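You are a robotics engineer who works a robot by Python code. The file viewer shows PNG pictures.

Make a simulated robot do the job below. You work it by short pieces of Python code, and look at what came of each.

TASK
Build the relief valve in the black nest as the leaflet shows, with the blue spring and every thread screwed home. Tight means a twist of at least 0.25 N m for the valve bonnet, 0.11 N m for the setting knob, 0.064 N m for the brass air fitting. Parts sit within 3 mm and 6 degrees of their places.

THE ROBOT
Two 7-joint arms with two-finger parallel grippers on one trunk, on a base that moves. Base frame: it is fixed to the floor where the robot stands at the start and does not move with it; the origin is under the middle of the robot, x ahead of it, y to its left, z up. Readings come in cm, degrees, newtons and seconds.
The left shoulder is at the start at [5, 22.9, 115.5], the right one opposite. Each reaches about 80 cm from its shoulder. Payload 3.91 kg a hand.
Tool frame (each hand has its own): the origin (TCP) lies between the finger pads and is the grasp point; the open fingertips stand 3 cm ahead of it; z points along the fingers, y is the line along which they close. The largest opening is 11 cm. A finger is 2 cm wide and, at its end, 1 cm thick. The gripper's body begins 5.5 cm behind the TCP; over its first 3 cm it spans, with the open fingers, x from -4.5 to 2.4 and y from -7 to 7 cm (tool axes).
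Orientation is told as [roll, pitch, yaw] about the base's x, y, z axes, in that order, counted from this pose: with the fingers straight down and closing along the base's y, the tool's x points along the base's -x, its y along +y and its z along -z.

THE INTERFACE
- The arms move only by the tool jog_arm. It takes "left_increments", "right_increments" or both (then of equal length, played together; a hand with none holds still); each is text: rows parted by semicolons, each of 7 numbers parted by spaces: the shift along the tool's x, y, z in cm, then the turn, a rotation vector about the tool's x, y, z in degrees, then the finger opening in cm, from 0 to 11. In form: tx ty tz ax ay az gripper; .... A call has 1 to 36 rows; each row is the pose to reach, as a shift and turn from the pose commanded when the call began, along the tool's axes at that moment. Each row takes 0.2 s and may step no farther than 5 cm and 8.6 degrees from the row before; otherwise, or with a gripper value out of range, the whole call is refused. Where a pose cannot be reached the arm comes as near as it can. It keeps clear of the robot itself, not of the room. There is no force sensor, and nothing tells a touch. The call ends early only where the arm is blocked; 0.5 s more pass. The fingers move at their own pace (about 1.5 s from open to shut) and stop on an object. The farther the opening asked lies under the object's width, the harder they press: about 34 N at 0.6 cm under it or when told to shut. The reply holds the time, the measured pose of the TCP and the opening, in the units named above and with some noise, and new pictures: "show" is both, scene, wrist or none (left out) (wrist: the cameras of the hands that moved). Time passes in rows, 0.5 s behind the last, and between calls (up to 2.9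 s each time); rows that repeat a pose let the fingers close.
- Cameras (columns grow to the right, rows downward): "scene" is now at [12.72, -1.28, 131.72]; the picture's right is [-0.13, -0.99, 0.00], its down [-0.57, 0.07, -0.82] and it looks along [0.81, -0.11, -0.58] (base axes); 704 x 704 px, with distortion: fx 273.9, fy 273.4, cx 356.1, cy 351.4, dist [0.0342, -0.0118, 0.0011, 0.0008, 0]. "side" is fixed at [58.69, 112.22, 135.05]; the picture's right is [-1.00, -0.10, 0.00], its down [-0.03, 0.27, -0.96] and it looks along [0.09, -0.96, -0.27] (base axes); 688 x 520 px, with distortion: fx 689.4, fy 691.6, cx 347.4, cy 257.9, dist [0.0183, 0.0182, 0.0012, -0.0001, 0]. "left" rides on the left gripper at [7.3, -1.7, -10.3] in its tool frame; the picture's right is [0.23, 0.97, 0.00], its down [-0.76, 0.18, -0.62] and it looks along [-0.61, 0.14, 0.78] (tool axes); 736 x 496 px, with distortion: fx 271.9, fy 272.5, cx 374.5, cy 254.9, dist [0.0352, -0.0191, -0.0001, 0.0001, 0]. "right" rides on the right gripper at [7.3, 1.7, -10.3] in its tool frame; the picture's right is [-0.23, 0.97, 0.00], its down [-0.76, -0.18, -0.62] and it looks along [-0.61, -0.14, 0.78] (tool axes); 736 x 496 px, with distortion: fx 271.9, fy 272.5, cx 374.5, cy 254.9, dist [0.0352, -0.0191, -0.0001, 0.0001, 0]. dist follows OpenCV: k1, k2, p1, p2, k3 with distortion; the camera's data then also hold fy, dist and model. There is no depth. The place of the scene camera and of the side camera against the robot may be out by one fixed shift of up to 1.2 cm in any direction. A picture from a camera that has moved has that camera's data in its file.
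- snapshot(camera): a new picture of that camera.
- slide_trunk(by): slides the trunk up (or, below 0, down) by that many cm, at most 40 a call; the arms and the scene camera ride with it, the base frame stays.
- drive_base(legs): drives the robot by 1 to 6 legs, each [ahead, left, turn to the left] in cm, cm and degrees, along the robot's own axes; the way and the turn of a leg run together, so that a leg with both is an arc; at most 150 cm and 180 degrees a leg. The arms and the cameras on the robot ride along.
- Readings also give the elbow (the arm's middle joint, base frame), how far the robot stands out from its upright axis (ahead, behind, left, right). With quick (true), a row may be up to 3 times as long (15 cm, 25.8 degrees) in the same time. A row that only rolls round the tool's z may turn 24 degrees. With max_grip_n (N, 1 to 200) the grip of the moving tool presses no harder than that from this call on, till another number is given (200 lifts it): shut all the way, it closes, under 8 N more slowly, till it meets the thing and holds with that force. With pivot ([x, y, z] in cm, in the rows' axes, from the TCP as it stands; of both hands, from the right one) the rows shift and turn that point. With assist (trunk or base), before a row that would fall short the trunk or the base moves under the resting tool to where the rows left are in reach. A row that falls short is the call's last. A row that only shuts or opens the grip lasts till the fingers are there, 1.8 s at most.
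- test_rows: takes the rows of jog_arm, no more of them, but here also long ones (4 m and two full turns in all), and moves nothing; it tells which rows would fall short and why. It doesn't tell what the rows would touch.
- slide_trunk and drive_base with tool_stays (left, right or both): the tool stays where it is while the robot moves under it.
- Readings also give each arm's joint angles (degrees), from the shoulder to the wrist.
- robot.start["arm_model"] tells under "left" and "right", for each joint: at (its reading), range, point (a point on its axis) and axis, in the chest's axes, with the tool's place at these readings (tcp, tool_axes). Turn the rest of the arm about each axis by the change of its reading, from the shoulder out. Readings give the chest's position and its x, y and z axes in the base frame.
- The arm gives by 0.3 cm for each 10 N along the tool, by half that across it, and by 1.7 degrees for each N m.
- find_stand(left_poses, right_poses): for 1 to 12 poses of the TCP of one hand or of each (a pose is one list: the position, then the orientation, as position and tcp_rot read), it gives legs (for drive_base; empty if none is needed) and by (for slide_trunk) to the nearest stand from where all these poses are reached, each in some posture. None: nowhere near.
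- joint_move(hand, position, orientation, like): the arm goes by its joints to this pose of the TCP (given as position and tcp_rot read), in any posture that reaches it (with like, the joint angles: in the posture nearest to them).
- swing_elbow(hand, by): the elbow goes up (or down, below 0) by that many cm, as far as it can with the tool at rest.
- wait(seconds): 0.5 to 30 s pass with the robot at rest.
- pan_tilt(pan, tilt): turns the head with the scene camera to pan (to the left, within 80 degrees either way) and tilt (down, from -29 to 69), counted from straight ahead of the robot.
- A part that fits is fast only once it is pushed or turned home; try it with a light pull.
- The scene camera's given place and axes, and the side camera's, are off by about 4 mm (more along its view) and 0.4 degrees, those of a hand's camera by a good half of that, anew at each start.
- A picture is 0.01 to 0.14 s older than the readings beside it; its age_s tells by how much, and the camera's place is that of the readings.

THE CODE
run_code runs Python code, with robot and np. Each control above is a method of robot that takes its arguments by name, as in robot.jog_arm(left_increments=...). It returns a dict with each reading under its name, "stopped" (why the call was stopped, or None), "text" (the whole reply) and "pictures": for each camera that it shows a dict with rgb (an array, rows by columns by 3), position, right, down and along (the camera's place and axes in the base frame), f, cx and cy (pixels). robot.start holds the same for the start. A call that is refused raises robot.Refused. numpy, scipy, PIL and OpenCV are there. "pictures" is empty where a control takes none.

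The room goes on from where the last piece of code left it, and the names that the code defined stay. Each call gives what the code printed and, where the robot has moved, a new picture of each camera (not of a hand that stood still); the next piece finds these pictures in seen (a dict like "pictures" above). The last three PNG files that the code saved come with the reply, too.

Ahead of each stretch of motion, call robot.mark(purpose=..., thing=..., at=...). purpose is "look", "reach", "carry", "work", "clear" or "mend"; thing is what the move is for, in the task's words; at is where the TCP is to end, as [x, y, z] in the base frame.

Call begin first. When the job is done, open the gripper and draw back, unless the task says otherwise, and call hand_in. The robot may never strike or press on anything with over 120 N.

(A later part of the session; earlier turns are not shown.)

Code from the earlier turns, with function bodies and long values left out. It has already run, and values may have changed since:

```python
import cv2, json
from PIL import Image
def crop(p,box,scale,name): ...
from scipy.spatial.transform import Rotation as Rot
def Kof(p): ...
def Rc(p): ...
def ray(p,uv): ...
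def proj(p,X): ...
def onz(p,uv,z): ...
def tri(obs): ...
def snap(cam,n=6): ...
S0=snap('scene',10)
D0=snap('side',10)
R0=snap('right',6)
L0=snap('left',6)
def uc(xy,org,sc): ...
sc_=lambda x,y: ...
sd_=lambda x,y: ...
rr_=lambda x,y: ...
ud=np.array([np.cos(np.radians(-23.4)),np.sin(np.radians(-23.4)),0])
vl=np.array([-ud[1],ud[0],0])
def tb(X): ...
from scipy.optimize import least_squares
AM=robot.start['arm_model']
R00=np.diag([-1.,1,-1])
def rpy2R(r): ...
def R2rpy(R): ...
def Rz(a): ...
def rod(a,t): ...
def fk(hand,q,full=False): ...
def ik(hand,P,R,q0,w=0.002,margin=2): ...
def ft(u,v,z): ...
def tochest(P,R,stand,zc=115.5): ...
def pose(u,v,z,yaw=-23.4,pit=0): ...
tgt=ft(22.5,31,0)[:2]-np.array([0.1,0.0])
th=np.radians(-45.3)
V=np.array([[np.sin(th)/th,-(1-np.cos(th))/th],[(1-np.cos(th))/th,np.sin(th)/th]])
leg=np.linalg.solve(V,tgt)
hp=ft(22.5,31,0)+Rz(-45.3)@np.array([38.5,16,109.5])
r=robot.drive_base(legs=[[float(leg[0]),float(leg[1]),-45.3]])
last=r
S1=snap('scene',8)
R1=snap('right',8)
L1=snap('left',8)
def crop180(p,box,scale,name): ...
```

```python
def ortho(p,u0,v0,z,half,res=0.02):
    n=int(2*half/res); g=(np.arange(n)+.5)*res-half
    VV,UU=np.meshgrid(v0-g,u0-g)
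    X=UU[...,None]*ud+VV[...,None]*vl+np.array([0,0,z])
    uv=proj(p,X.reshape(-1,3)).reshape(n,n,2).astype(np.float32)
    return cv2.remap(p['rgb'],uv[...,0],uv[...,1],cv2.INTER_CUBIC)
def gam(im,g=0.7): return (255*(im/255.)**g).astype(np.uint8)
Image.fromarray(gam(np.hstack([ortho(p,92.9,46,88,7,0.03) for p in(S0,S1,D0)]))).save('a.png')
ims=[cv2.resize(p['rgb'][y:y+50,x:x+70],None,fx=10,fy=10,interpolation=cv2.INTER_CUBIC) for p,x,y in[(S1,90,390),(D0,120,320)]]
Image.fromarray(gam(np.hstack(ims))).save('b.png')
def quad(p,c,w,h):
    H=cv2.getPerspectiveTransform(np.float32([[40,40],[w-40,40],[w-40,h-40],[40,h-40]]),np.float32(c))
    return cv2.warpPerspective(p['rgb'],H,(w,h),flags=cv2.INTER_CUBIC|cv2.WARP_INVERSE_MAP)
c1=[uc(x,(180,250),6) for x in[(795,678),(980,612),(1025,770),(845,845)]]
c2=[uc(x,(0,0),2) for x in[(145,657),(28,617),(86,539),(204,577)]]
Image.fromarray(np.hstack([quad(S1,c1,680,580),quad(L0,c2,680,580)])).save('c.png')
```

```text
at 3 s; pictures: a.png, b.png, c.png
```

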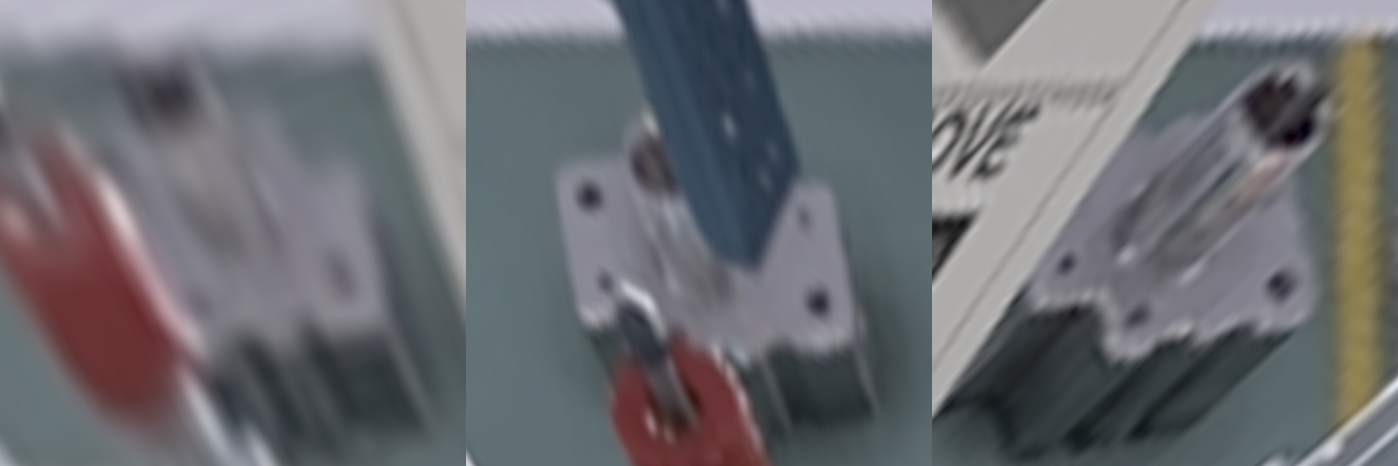

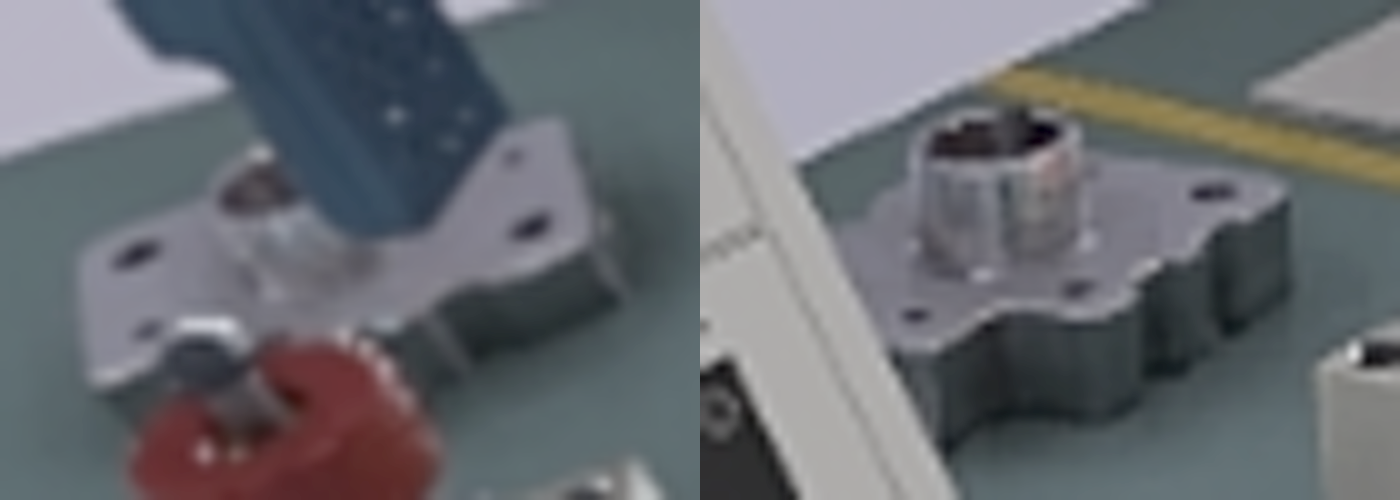

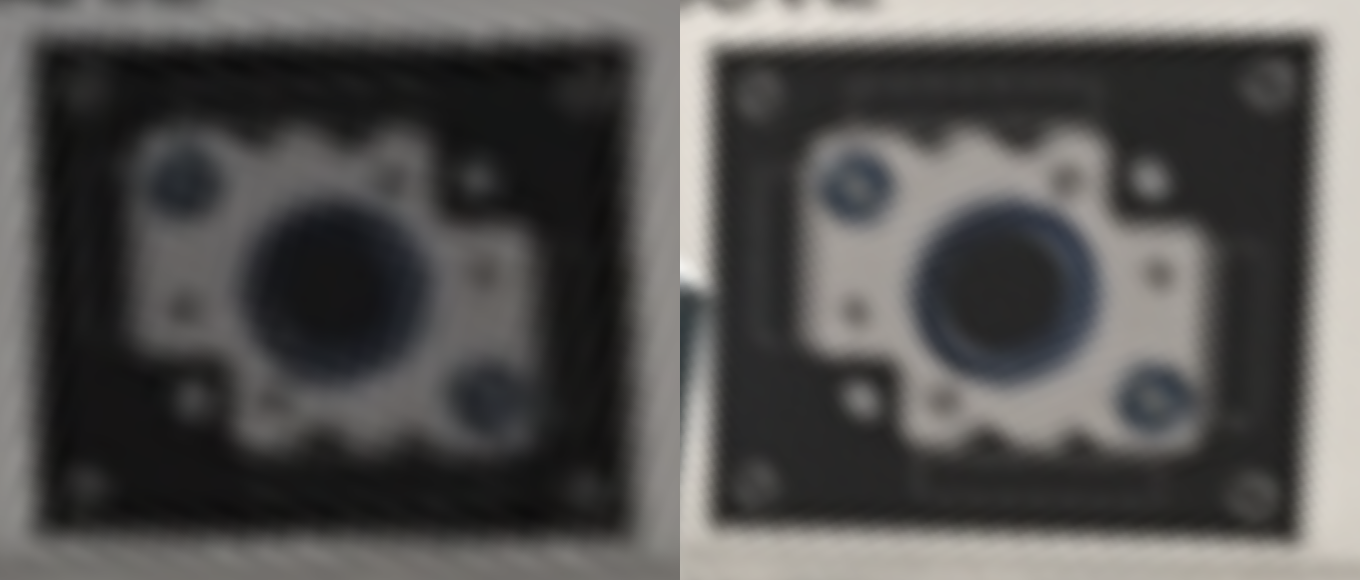

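```python
from scipy.interpolate import PchipInterpolator, CubicSpline
cmd={h:(np.array(last[h+'_position'],float),rpy2R([0,0,-45.87])) for h in('left','right')}
grip={'left':11.0,'right':11.0}
LOG=[]
def TP(u,v,z,yaw=0,pitch=0,roll=0):
    # pose in bench axes
    return ft(u,v,z),Rz(-23.4)@Rot.from_euler('xyz',[roll,pitch,yaw],degrees=True).as_matrix()@R00
def toT(PR):
    P,R=PR;e=Rot.from_matrix(Rz(23.4)@R@R00.T).as_euler('xyz',degrees=True)
    return np.r_[tb(P),e[2],e[1],e[0]]
def meas(r,h): return np.array(r[h+'_position'],float),rpy2R(r[h+'_tcp_rot'])
def plan(hand,wps,g=None,vmax=4.0,wmax=7.0,n=None,gwin=(0,1)):
    # wps: list of (u,v,z,yaw[,pitch,roll]); returns list of (P,R,g)
    s0=toT(cmd[hand]); W=[s0]+[np.r_[w,np.zeros(6-len(w))] for w in wps]; W=np.array(W,float)
    W[0,3]+=360*np.round((YAW[hand]-W[0,3])/360)
    d=np.maximum(np.linalg.norm(np.diff(W[:,:3],axis=0),axis=1)/vmax,np.linalg.norm(np.diff(W[:,3:],axis=0),axis=1)/wmax)+1e-6
    t=np.r_[0,np.cumsum(d)]; f=PchipInterpolator(t,W)
    N=n or max(2,int(np.ceil(t[-1]*1.25)))
    while True:
        x=np.arange(1,N+1)/N; a=0.25
        s=np.where(x<a,x*x/(2*a),np.where(x>1-a,1-a-(1-x)**2/(2*a),x-a/2))/(1-a)
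        Q=f(s*t[-1]); PS=[TP(*q) for q in Q]; ok=True; pp=cmd[hand]
        for q in PS:
            if np.linalg.norm(q[0]-pp[0])>4.9 or np.degrees(Rot.from_matrix(pp[1].T@q[1]).magnitude())>8.5: ok=False
            pp=q
        if ok: break
        N+=1
    g0=grip[hand]; g1=g0 if g is None else g
    gs=g0+(g1-g0)*np.clip((x-gwin[0])/(gwin[1]-gwin[0]),0,1)
    return dict(rows=[(p[0],p[1],gg) for p,gg in zip(PS,gs)],yaw=W[-1,3])
YAW={h:toT(cmd[h])[3] for h in cmd}
def rowtext(hand,rows):
    P0_,R0_=cmd[hand];out=[]
    for P,R,g in rows:
        t=R0_.T@(P-P0_);a=np.degrees(Rot.from_matrix(R0_.T@R).as_rotvec())
        out.append(' '.join('%.3f'%x for x in(*t,*a,g)))
    return '; '.join(out)
def test(**pl):
    r=robot.test_rows(**{h+'_increments':rowtext(h,p['rows']) for h,p in pl.items()}); print(r['text']); return r
def run(show='none',quiet=False,max_grip_n=None,**pl):
    global last
    n=max(len(p['rows']) for p in pl.values())
    kw={h+'_increments':rowtext(h,p['rows']+[p['rows'][-1]]*(n-len(p['rows']))) for h,p in pl.items()}
    if max_grip_n is not None: kw['max_grip_n']=max_grip_n
    if show!='none': kw['show']=show
    r=robot.jog_arm(**kw); last=r
    for h,p in pl.items():
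        cmd[h]=p['rows'][-1][:2];grip[h]=p['rows'][-1][2];YAW[h]=p['yaw']
    LOG.append((r,{h:cmd[h] for h in cmd}))
    if r['stopped']: print('STOPPED',r['stopped'],r['text'])
    if not quiet:
        for h in pl: rep(h)
    return r
def rep(h,r=None):
    r=r or last;m=toT(meas(r,h));c=toT(cmd[h]);d=m-c;d[3]=(d[3]+180)%360-180
    print(h,'t',r['clock'],'meas',m.round(2),'err',d.round(2),'open',r[h+'_opening'],'q',r[h+'_joint angles'],'chest z',r['chest position'][2])
def mark(purpose,thing,u,v,z): robot.mark(purpose=purpose,thing=thing,at=[round(float(x),2) for x in ft(u,v,z)])
print(toT(cmd['left']),toT(cmd['right']))
pl=plan('left',[(75,44,108,0),(88,45.9,104,11),(92.5,45.9,97,11)])
for P,R,g in pl['rows']: print(toT((P,R)).round(1))
test(left=pl)
pl2=plan('left',[(75,44,108,0),(88,45.9,104,11),(92.5,45.9,97,11),(92.5,45.9,90,11)]); test(left=pl2)
```

```text
[ 64.363  29.966 109.54  -22.47    0.      0.   ] [ 51.282  -0.363 119.17  -22.47    0.      0.   ]
[ 64.6  30.7 109.5 -21.5   0.    0. ]
[ 65.5  32.8 109.5 -18.7   0.    0. ]
[ 67.1  36.1 109.3 -14.2   0.    0. ]
[ 69.5  39.7 109.   -8.9   0.    0. ]
[ 72.2  42.5 108.5  -4.1   0.    0. ]
[ 75.1  44.  108.    0.1   0.    0. ]
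[ 78.8  44.9 107.2   4.5   0.    0. ]
[ 83.1  45.5 106.1   8.5   0.    0. ]
[ 87.   45.9 104.6  10.8   0.    0. ]
[ 89.7  45.9 102.3  11.    0.    0. ]
[91.4 45.9 99.6 11.   0.   0. ]
[92.2 45.9 97.7 11.   0.   0. ]
[92.5 45.9 97.  11.   0.   0. ]
every row is in reach
every row is in reach
at 3 s; pictures: scene, side
```

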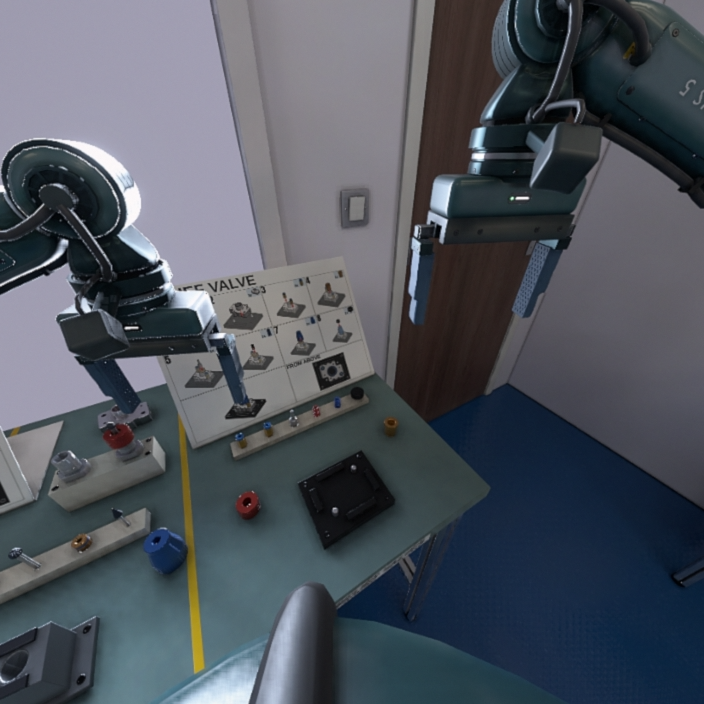

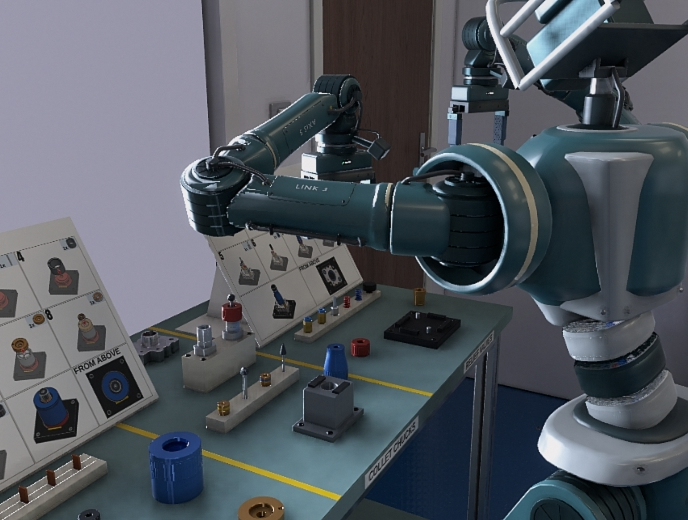

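```python
a=tb(onz(L1,(424.9,210.3),86.3)); b=tb(onz(L1,(588,200),86.3)); print(a,b)
print(tb(tri([(L1,(424.9,210.3)),(R1,(676,107.5))])[0]))
assert abs(a[1]-34.6)<1.5 and abs(b[1]-57.2)<1.5
mark('reach','valve body',92.5,45.9,90)
r=run(left=pl)
L2=snap('left',6); S2=snap('scene',6)
crop(L2,(200,40,560,300),4,'a.png')
```

```text
[76.503 35.082 86.3  ] [78.534 56.632 86.3  ]
[77.727 35.309 84.292]
left t 6.3 meas [92.39 46.08 97.01 10.7   0.3   0.3 ] err [-0.11  0.18  0.01 -0.3   0.3   0.3 ] open 11.0 q [87.9, 44.8, -84.4, 52.2, -93.7, 92.6, -139.6] chest z 115.5
at 6 s; pictures: scene, left, side, a.png
```

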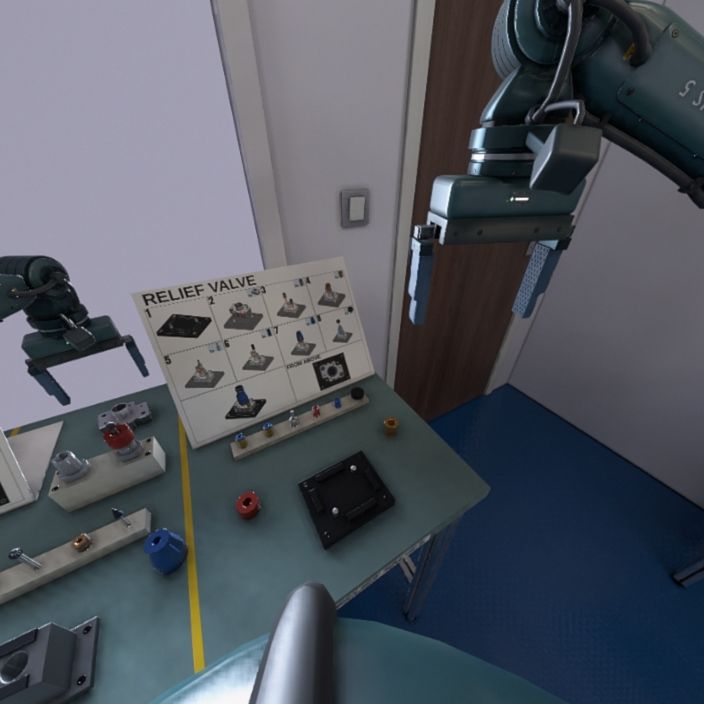

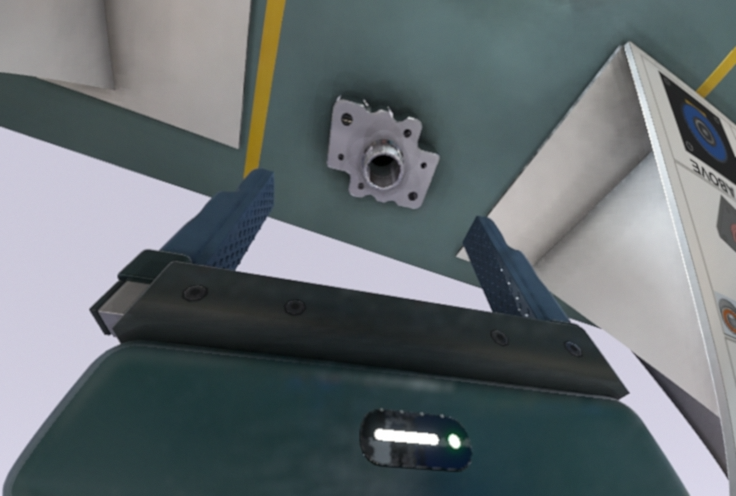

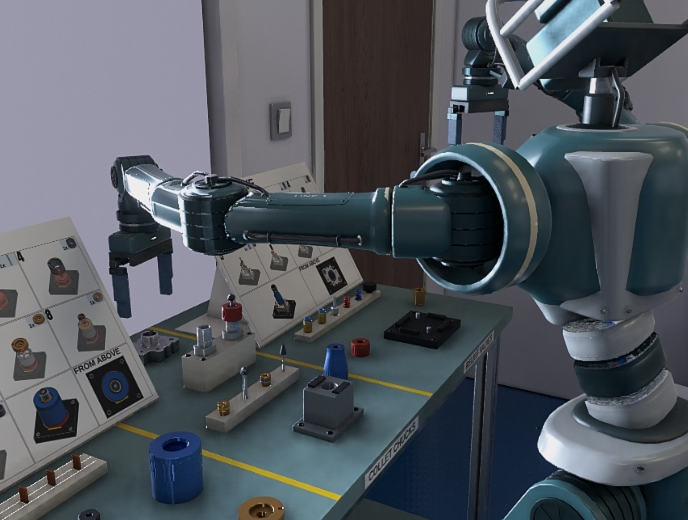

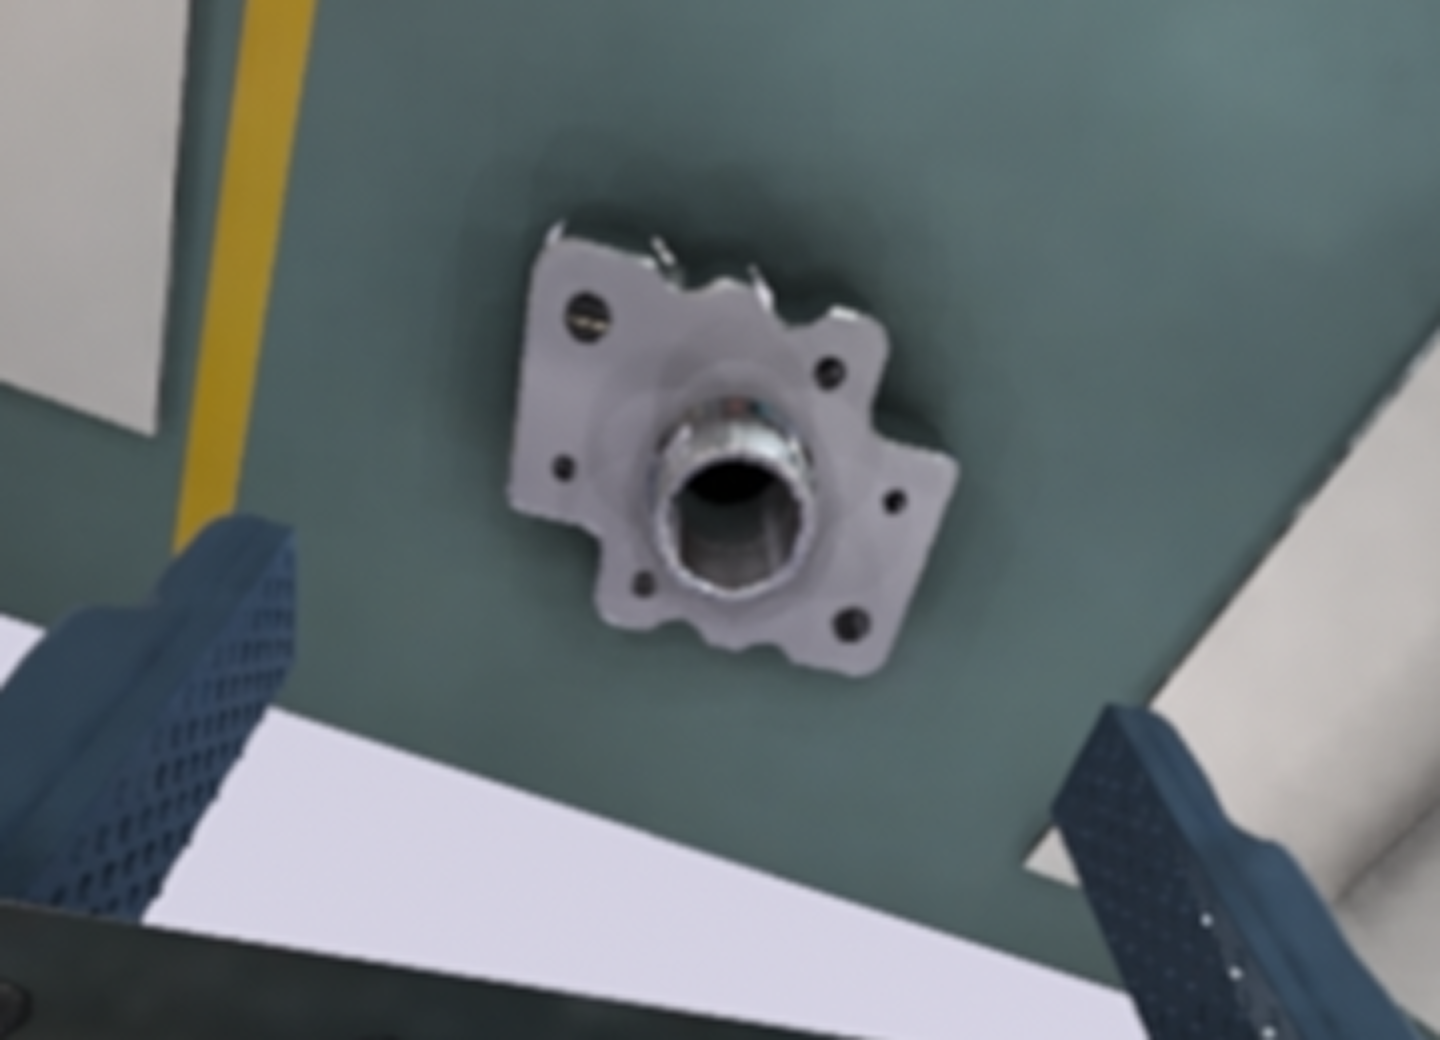

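```python
def zoom(p,box,scale,g=1.0,ticks=10,marks=None,curves=None):
    x0,y0,x1,y1=[int(b) for b in box]; src=p['rgb']
    M=np.array([[scale,0,-x0*scale+(scale-1)/2],[0,scale,-y0*scale+(scale-1)/2]],float)
    im=cv2.warpAffine(src,M,(int((x1-x0)*scale),int((y1-y0)*scale)),flags=cv2.INTER_CUBIC)
    im=np.ascontiguousarray(gam(im,g))
    T=lambda uv:(np.atleast_2d(uv)@M[:,:2].T+M[:,2])
    if ticks:
        for x in range(-(-x0//ticks)*ticks,x1,ticks):
            X=int(T([x,0])[0,0]);cv2.line(im,(X,0),(X,7),(255,255,0),1);cv2.putText(im,str(x),(X-12,19),0,.38,(255,255,0),1,cv2.LINE_AA)
        for y in range(-(-y0//ticks)*ticks,y1,ticks):
            Y=int(T([0,y])[0,1]);cv2.line(im,(0,Y),(7,Y),(255,255,0),1);cv2.putText(im,str(y),(9,Y+4),0,.38,(255,255,0),1,cv2.LINE_AA)
    if marks is not None:
        for m in T(np.array(marks,float)): cv2.drawMarker(im,tuple(int(round(a)) for a in m),(255,0,255),cv2.MARKER_CROSS,9,1)
    if curves:
        for i,c in enumerate(curves):
            col=[(255,0,255),(0,255,0),(0,255,255),(255,60,0)][i%4]
            for m in T(c): cv2.circle(im,tuple(int(round(a*8)) for a in m),8,col,-1,cv2.LINE_AA,3)
    return im
def save(im,n): Image.fromarray(im).save(n)
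save(zoom(R1,(390,0,700,240),4.5,.7,20),'a.png')
save(zoom(S2,(90,380,410,590),4.5,.7,20),'b.png')
save(zoom(L0,(0,130,280,330),5,.7,20),'c.png')
```

```text
at 6 s; pictures: a.png, b.png, c.png
```

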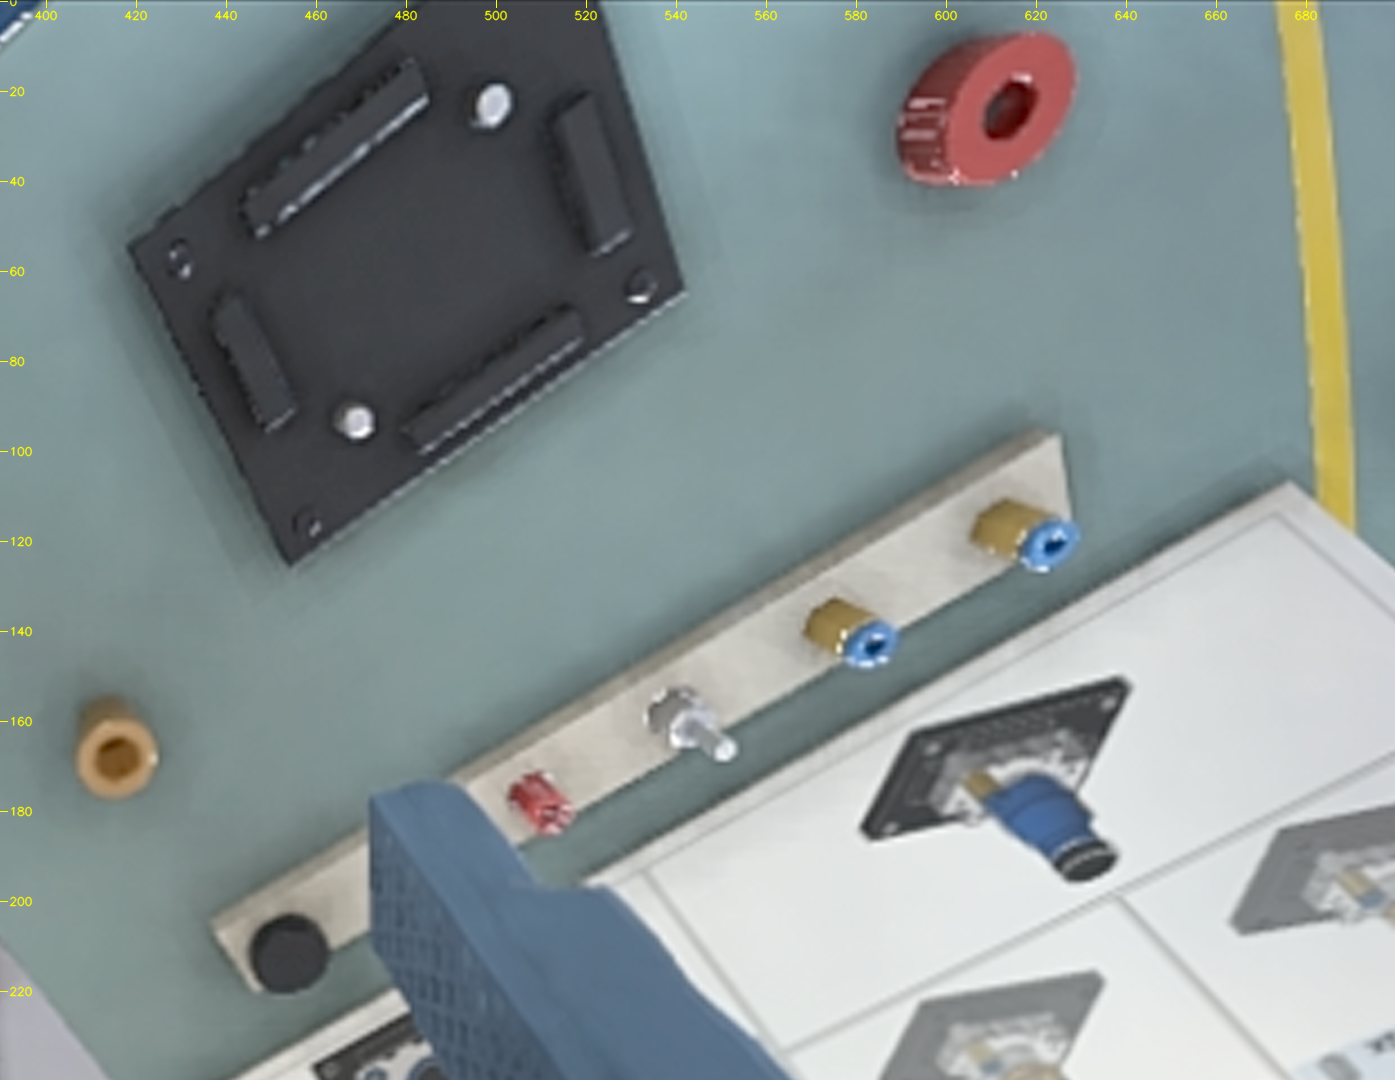

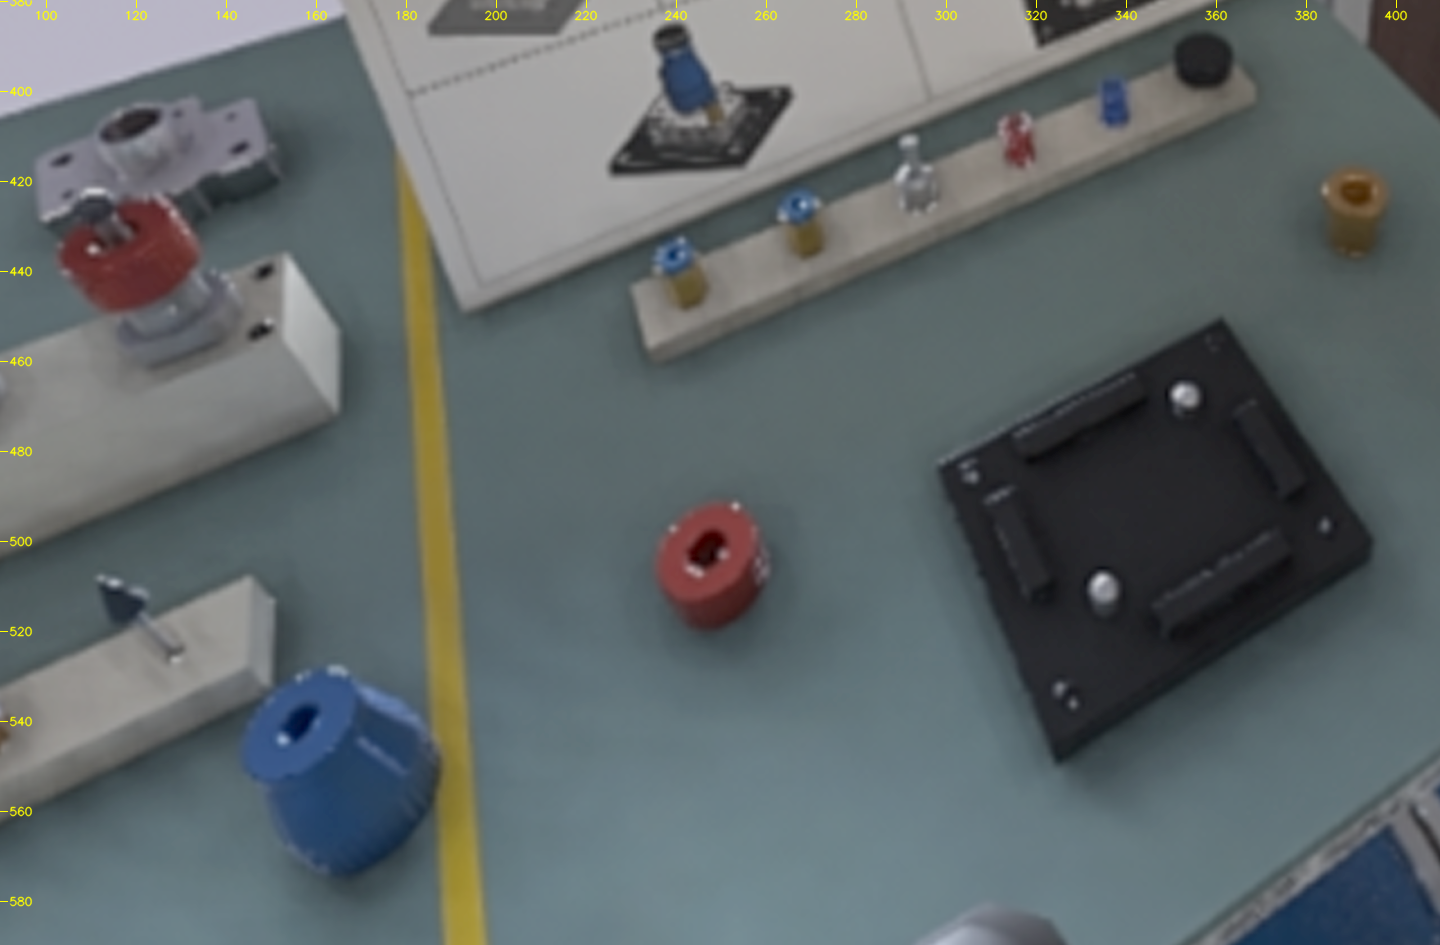

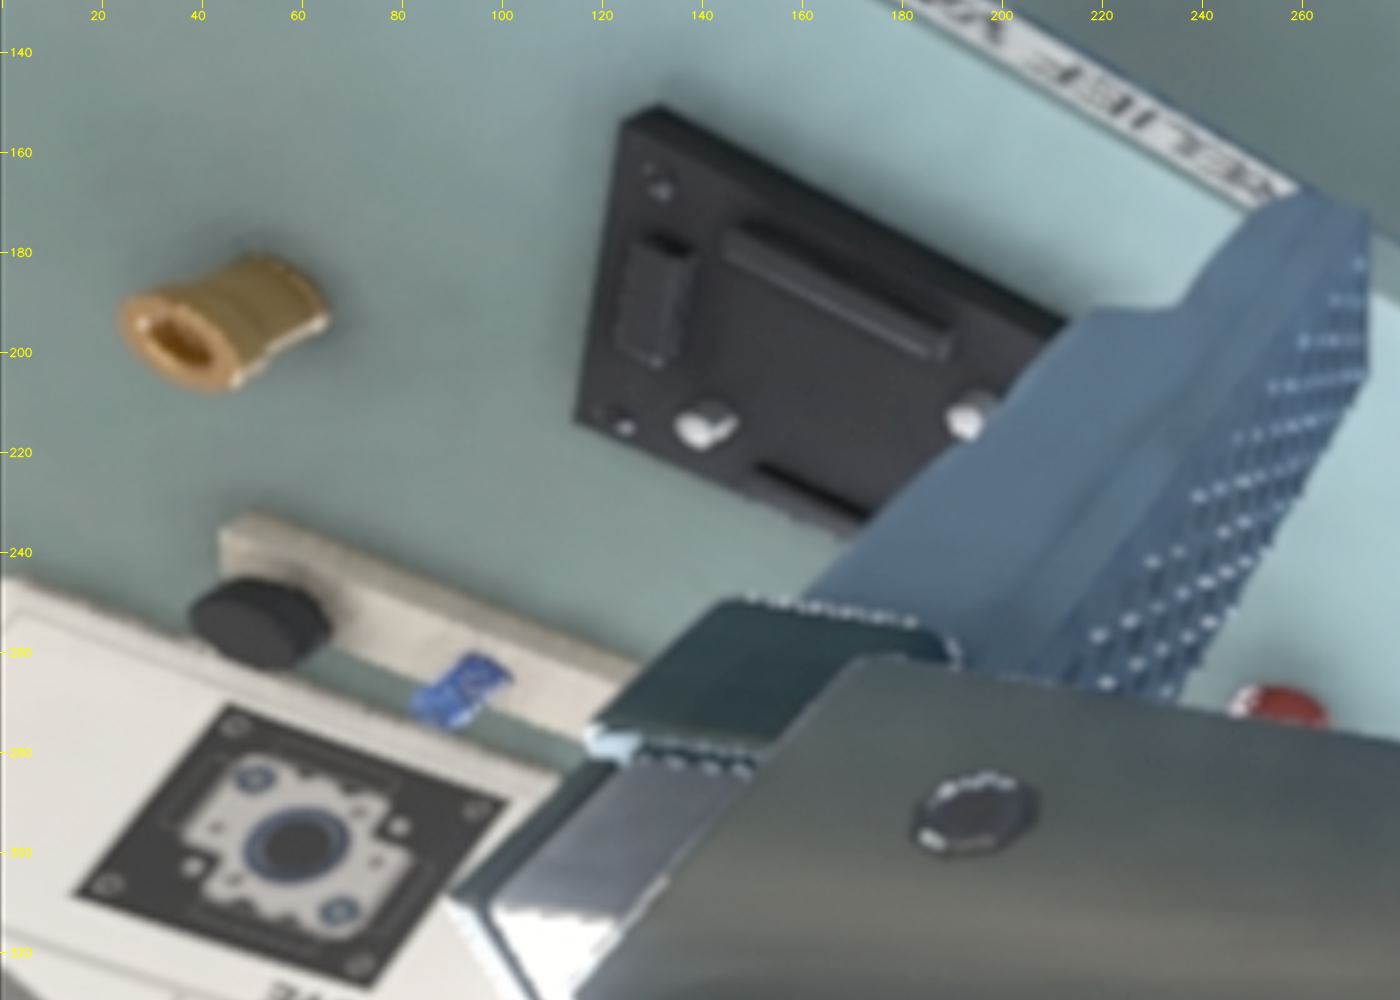

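```python
VIEWS={}; OBS=[]; TOOLOBS=[]
def addview(name,p,cam,r=None):
    p['cam']=cam;p['name']=name
    if cam in('left','right') and r is not None: p['tool']=meas(r,cam); p['cmd']=cmd[cam]
    VIEWS[name]=p
addview('S0',S0,'scene');addview('S1',S2,'scene');addview('D',D0,'side')
addview('R0',R0,'right',robot.start);addview('L0',L0,'left',robot.start)
addview('R1',R1,'right');addview('L1',L1,'left');addview('L2',L2,'left',last)
def ob(view,org,sc,d,sig=0.5):
    for k,xy in d.items(): OBS.append((view,k,np.array(uc(xy,org,sc)),sig))
ob('S0',(180,270),5,{'pinN':(862,645),'pinF':(1013,599),'seat':(1266,571),'knob':(1250,436),'fit2':(883,367),'fit1':(797,353),'bonnet':(487,420),'nut':(696,494),'boss':(624,163),'nFL':(843,546),'nFR':(1090,590),'leafBL':(697,342),'poppet':(973,358),'yel':(372,736)})
ob('D',(110,270),4,{'pinN':(1274,230),'pinF':(1230,172),'seat':(1238,78),'knob':(1039,54),'fit2':(846,158),'fit1':(790,191),'bonnet':(903,306),'nut':(1002,286),'boss':(158,255),'nFL':(1097,247),'nFR':(1203,164),'nNR':(1402,198),'leafBL':(600,308),'poppet':(899,108),'yel':(1290,499),'portA':(246,277)},0.7)
ob('R0',(300,100),5,{'pinN':(808,502),'pinF':(608,595),'seat':(292,660),'knob':(290,873),'nFL':(815,674),'nFR':(500,632)})
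ob('R1',(390,0),4.5,{'pinN':(494,104),'pinF':(357,422),'seat':(117,761),'knob':(290,956),'fit2':(872,645),'fit1':(1050,544),'nut':(1011,109),'nFL':(687,293),'nFR':(290,568),'leafBL':(1290,481),'poppet':(725,749),'leafI':(1275,513),'nNR':(127,250)})
ob('S1',(90,380),4.5,{'pinN':(1103,586),'pinF':(1185,394),'seat':(1355,190),'knob':(1203,53),'fit2':(799,206),'fit1':(674,255),'nut':(708,550),'bonnet':(299,724),'boss':(130,125),'nFL':(937,466),'nFR':(1222,317),'leafBL':(466,311),'leafI':(479,285),'poppet':(909,143),'portA':(239,149),'portB':(61,160),'hR':(232,118),'hL':(69,197),'nNR':(1374,540)})
ob('L0',(0,130),5,{'pinN':(965,422),'pinF':(700,432),'seat':(180,343),'nFR':(572,420),'nNR':(622,124)})
ob('L1',(80,0),3.5,{'pinN':(452,33),'pinF':(355,289),'nFL':(709,330),'nFR':(331,409),'seat':(112,511),'nut':(955,315),'bonnet':(1352,203),'fit1':(981,703),'fit2':(848,724),'poppet':(711,762),'leafBL':(1207,736),'leafI':(1190,752)})
ob('L2',(200,40),4,{'portA':(587,316),'portB':(851,624),'hR':(564,467),'hL':(894,500),'hN':(829,372),'hF':(643,583),'boss':(734,522)},0.3)
OBS.append(('L1','airBR',np.array([588.,200]),1));OBS.append(('L2','airBR',np.array([628.,42]),1));OBS.append(('D','airBR',np.array(uc((193,512),(110,270),4)),1))
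# fingertip corners (tool frame)
for xy,X in[((297,528),(1,-5.5,3)),((297,660),(-1,-5.5,3)),((1110,703),(1,5.5,3)),((1052,806),(-1,5.5,3))]:
    TOOLOBS.append(('left',np.array(X,float),np.array(uc(xy,(200,40),4)),1.5))
for xy,X in[((370,797),(1,5.5,3)),((372,945),(-1,5.5,3))]:
    TOOLOBS.append(('right',np.array(X,float),np.array(uc(xy,(390,0),4.5)),1.5))
# nominal mounts from the start readings
MNT={}
for h,p in(('left',L0),('right',R0)):
    sg=-1 if h=='left' else 1
    print(h,(p['tool'][1].T@(p['position']-p['tool'][0])),p['tool'][1].T@Rc(p))
print(L2['tool'][1].T@(L2['position']-L2['tool'][0]),L2['tool'][1].T@Rc(L2))
```

```text
left [  7.25   -1.668 -10.167] [[ 0.227 -0.762 -0.607]
 [ 0.974  0.177  0.142]
 [-0.001 -0.623  0.782]]
right [  7.303   1.725 -10.227] [[-0.226 -0.761 -0.608]
 [ 0.974 -0.176 -0.142]
 [ 0.001 -0.624  0.781]]
[  7.237  -1.73  -10.211] [[ 0.227 -0.76  -0.609]
 [ 0.974  0.179  0.139]
 [ 0.003 -0.625  0.781]]
at 6 s; pictures: none, as the robot has not moved
```

```python
print(S1['position'],S2['position'],S1['along'],S2['along'])
TM={'left':np.array([7.27,-1.7,-10.25]),'right':np.array([7.27,1.7,-10.25])}
def mountR(h):
    s=1 if h=='left' else -1
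    M=np.array([[0.227*s,-0.7614,-0.6072],[0.9738,0.1778*s,0.1413*s],[0,-0.6236,0.7818]]);U,_,V=np.linalg.svd(M);return U@V
RM={h:mountR(h) for h in TM}
CAL={c:np.zeros(6) for c in('left','right','scene','side')}; SHIFT=np.zeros(3); VN={}; PT={}
def rv(x): return cv2.Rodrigues(np.radians(np.array(x,float)))[0]
def campose(p,cal=None,shift=None,vn=None):
    cal=CAL[p['cam']] if cal is None else cal; shift=SHIFT if shift is None else shift
    vn=VN.get(p.get('name'),np.zeros(6)) if vn is None else vn
    if '_R' not in p: p['_R']=Rc(p)
    R=p['_R']; pos=p['position']+R@cal[:3]+vn[:3]
    if p['cam'] in('scene','side'): pos=pos+shift
    return pos,rv(vn[3:])@R@rv(cal[3:])
def pj(p,c):
    c=np.atleast_2d(c);x=c[:,0]/c[:,2];y=c[:,1]/c[:,2];r2=x*x+y*y;k1,k2,p1,p2,k3=p['dist'];f=1+k1*r2+k2*r2*r2
    return np.stack([p['f']*(x*f+2*p1*x*y+p2*(r2+2*x*x))+p['cx'],p['fy']*(y*f+p1*(r2+2*y*y)+2*p2*x*y)+p['cy']],1)
def cal(p):
    pos,R=campose(p);q=dict(p);q.update(position=pos,right=R[:,0],down=R[:,1],along=R[:,2]);q.pop('_R',None);return q
def toolcam(h,cal_=None):
    c=CAL[h] if cal_ is None else cal_
    return TM[h]+RM[h]@c[:3],RM[h]@rv(c[3:])
EXTRA=[]
def bundle(verbose=True,vsig=(0.05,0.07)):
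    global SHIFT
    names=sorted({o[1] for o in OBS}); vs=list(VIEWS); cams=list(CAL)
    for k in names:
        if k not in PT:
            oo=[(cal(VIEWS[o[0]]),o[2]) for o in OBS if o[1]==k]
            PT[k]=tri(oo)[0] if len(oo)>1 else onz(oo[0][0],oo[0][1],87.5)
    x0=np.r_[np.concatenate([CAL[c] for c in cams]),SHIFT,np.concatenate([VN.get(v,np.zeros(6)) for v in vs]),np.concatenate([PT[k] for k in names])]
    byv={v:[o for o in OBS if o[0]==v] for v in vs}
    def un(x):
        C={c:x[6*i:6*i+6] for i,c in enumerate(cams)};sh=x[24:27];V={v:x[27+6*i:33+6*i] for i,v in enumerate(vs)}
        b=27+6*len(vs);return C,sh,V,{k:x[b+3*i:b+3*i+3] for i,k in enumerate(names)}
    def f(x,det=False):
        C,sh,V,P=un(x);res=[];D=[]
        for v in vs:
            if not byv[v]: continue
            p=VIEWS[v];pos,R=campose(p,C[p['cam']],sh,V[v])
            e=pj(p,(np.array([P[o[1]] for o in byv[v]])-pos)@R)-np.array([o[2] for o in byv[v]])
            res.append((e/np.array([o[3] for o in byv[v]])[:,None]).ravel());D+=[(v,o[1],ee) for o,ee in zip(byv[v],e)]
        for h,X,uv,sg in TOOLOBS:
            t,R=toolcam(h,C[h]);e=pj(L0 if h=='left' else R0,(X-t)@R)[0]-uv;res.append(e/sg);D.append((h,str(X),e))
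        for c in cams:
            s_=np.array([.15,.15,.2,.15,.15,.15]) if c in TM else np.array([.25,.25,.4,.25,.25,.25]);res.append(C[c]/s_)
        res.append(sh/0.6)
        for v in vs: res.append(V[v]/np.array([vsig[0]]*3+[vsig[1]]*3))
        for fn in EXTRA: res.append(np.atleast_1d(fn(P,C)))
        return D if det else np.concatenate(res)
    s=least_squares(f,x0,loss='soft_l1',f_scale=2.0)
    C,sh,V,P=un(s.x);CAL.update(C);SHIFT=sh;VN.update(V);PT.update(P)
    sd=np.sqrt(np.diag(np.linalg.pinv(s.jac.T@s.jac)));Cs,shs,Vs,Ps=un(sd)
    if verbose:
        print('cost',2*s.cost,'n',len(s.fun)-len(x0))
        for c in cams: print(c,C[c],'+-',Cs[c])
        print('shift',sh,shs)
        for v in vs: print(v,V[v])
        for k in names: print(k,tb(P[k]),'+-',Ps[k])
        print([(a,b,e.round(1)) for a,b,e in f(s.x,True) if np.linalg.norm(e)>1.0])
EXTRA.append(lambda P,C:[(P['portA'][2]-P[k][2])/.01 for k in('portB','hR','hL','hN','hF')])
EXTRA.append(lambda P,C:np.r_[(P['portA']+P['portB']-P['hN']-P['hF'])[:2]/.02,(P['portA']+P['portB']-2*P['boss'])[:2]/.04])
EXTRA.append(lambda P,C:[(P['nFL'][2]-P['nFR'][2])/.01,(P['nFL'][2]-P['nNR'][2])/.01,(P['pinN'][2]-P['pinF'][2])/.01,(P['fit1'][2]-P['fit2'][2])/.01])
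bundle()
```

```text
[ 40.56   8.42 131.72] [ 40.63   8.42 131.77] [ 0.489 -0.655 -0.576] [ 0.488 -0.655 -0.576]
cost 87.78771934195132 n 146
left [-0.126  0.016 -0.022 -0.047  0.052 -0.057] +- [0.05  0.056 0.086 0.124 0.105 0.095]
right [ 0.178 -0.179 -0.239 -0.029  0.043  0.137] +- [0.068 0.068 0.12  0.11  0.101 0.107]
scene [-0.295  0.183 -0.057 -0.156 -0.304  0.   ] +- [0.189 0.222 0.225 0.153 0.13  0.117]
side [-0.04  -0.006  0.159 -0.206  0.032  0.034] +- [0.217 0.228 0.282 0.148 0.121 0.163]
shift [-0.267 -0.118 -1.078] [0.171 0.173 0.294]
S0 [-0.015  0.006 -0.001  0.007  0.01   0.017]
S1 [ 0.011 -0.005 -0.004  0.004 -0.005 -0.   ]
D [ 0.002 -0.002 -0.     0.015 -0.    -0.003]
R0 [ 0.001  0.012  0.012  0.014 -0.016  0.014]
L0 [-0.024 -0.012  0.003 -0.018  0.021 -0.018]
R1 [ 0.009  0.012 -0.004  0.005 -0.012 -0.03 ]
L1 [ 0.029 -0.004  0.013  0.007 -0.054  0.039]
L2 [-0.013 -0.007 -0.018 -0.015  0.013  0.005]
airBR [79.415 57.789 85.122] +- [0.094 0.124 0.155]
bonnet [59.72  38.756 90.256] +- [0.083 0.07  0.144]
boss [92.039 46.383 88.739] +- [0.095 0.065 0.157]
fit1 [72.547 26.698 88.528] +- [0.098 0.069 0.135]
fit2 [72.585 21.693 88.527] +- [0.096 0.072 0.135]
hF [94.526 45.616 86.831] +- [0.106 0.068 0.162]
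hL [91.076 49.336 86.83 ] +- [0.099 0.073 0.162]
hN [89.573 47.143 86.831] +- [0.087 0.068 0.162]
hR [93.017 43.417 86.83 ] +- [0.095 0.07  0.162]
knob [72.55   1.768 87.808] +- [0.133 0.115 0.19 ]
leafBL [77.142 35.12  85.199] +- [0.121 0.075 0.158]
leafI [77.478 34.28  85.863] +- [0.173 0.074 0.216]
nFL [60.242 20.348 86.058] +- [0.088 0.07  0.132]
nFR [60.397  7.891 86.059] +- [0.079 0.071 0.132]
nNR [50.095  7.807 86.058] +- [0.082 0.07  0.132]
nut [60.865 28.147 86.974] +- [0.081 0.064 0.138]
pinF [57.527 11.209 87.186] +- [0.075 0.065 0.124]
pinN [52.849 16.914 87.187] +- [0.073 0.059 0.124]
poppet [72.683 16.704 89.625] +- [0.1   0.081 0.148]
portA [90.459 42.935 86.831] +- [0.083 0.067 0.162]
portB [93.638 49.828 86.832] +- [0.111 0.072 0.162]
seat [61.855  0.294 87.892] +- [0.08  0.086 0.144]
yel [44.127 36.384 84.765] +- [0.131 0.132 0.166]
[('R1', 'nFL', array([-0.3, -1.3])), ('L1', 'nFL', array([-1.6,  1. ])), ('L1', 'airBR', array([1.8, 0.1])), ('left', '[ 1.  -5.5  3. ]', array([ 0.2, -1.1])), ('left', '[-1.   5.5  3. ]', array([-0.9,  1.9])), ('right', '[1.  5.5 3. ]', array([-0.2, -1. ]))]
at 6 s; pictures: none, as the robot has not moved
```

```python
def ortho2(p,u0,v0,z,half,res=0.0125,yaw=0,g=0.7,grid=1):
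    n=int(round(2*half/res)); gg=(np.arange(n)+.5)*res-half
    B,A=np.meshgrid(-gg,-gg); e1=Rz(yaw)@ud; e2=Rz(yaw)@vl
    X=ft(u0,v0,z)+A[...,None]*e1+B[...,None]*e2
    q=cal(p); uv=pj(q,(X.reshape(-1,3)-q['position'])@Rc(q)).reshape(n,n,2).astype(np.float32)
    im=np.ascontiguousarray(gam(cv2.remap(p['rgb'],uv[...,0],uv[...,1],cv2.INTER_CUBIC),g))
    if grid:
        for a in np.arange(-np.floor(half/grid),np.floor(half/grid)+1)*grid:
            for b in np.arange(-np.floor(half/grid),np.floor(half/grid)+1)*grid:
                cv2.drawMarker(im,(int(round((half-b)/res-.5)),int(round((half-a)/res-.5))),(255,0,255) if a==0 and b==0 else (255,255,0),cv2.MARKER_CROSS,7,1)
    return im
save(ortho2(L2,92.05,46.38,86.83,5,0.01,11),'a.png')
save(np.hstack([ortho2(p,55.18,14.07,86.65,7,0.02,0.6,0.45) for p in(R1,L1)]),'b.png')
```

```text
at 6 s; pictures: a.png, b.png
```

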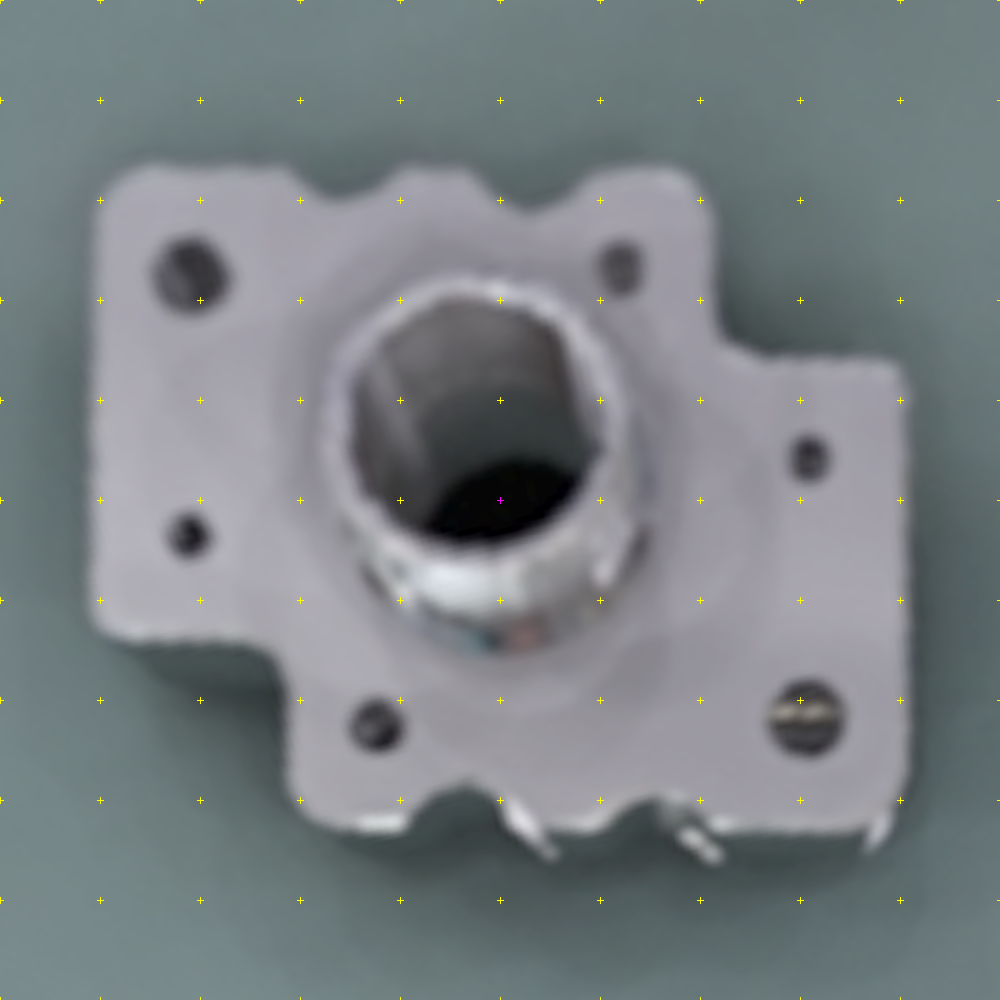

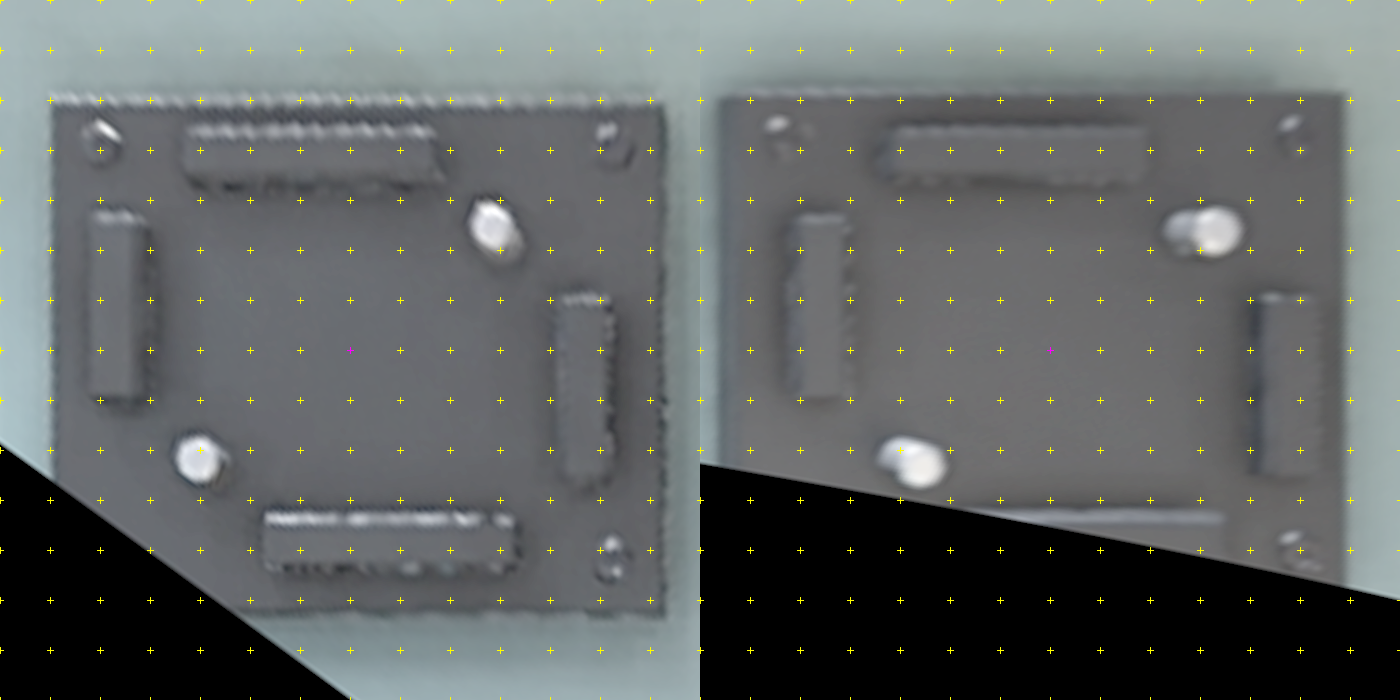

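```python
mark('reach','valve body',92.08,46.4,88.8)
r=run(left=plan('left',[(92.16,46.28,88.82,11.0,-0.2,-0.2)],g=9.8,vmax=2.2))
L3=snap('left',6); addview('L3',L3,'left',r)
def inhand(p,X):
    # world point in the tool frame, via the calibrated camera
    pos,R=campose(p);t,Rt=toolcam(p['cam']);return ((np.array(X)-pos)@R)@Rt.T+t
def toolpose(p):
    pos,R=campose(p);t,Rt=toolcam(p['cam']);RT=R@Rt.T;return pos-RT@t,RT
def PJ(p,X):
    pos,R=campose(p);return pj(p,(np.atleast_2d(X)-pos)@R)
print(toT(toolpose(L3)))
ks=['portA','portB','hR','hL','hN','hF','boss']
save(zoom(L3,(250,130,520,320),5,.8,20,marks=PJ(L3,[PT[k] for k in ks])),'a.png')
```

```text
left t 7.8 meas [92.18 46.29 88.96 11.   -0.2  -0.3 ] err [ 0.02  0.01  0.14  0.    0.   -0.1 ] open 9.83 q [79.5, 45.0, -85.0, 52.2, -94.4, 83.2, -139.4] chest z 115.5
[92.115 46.253 88.853 10.963 -0.212 -0.118]
at 8 s; pictures: scene, left, side, a.png
```

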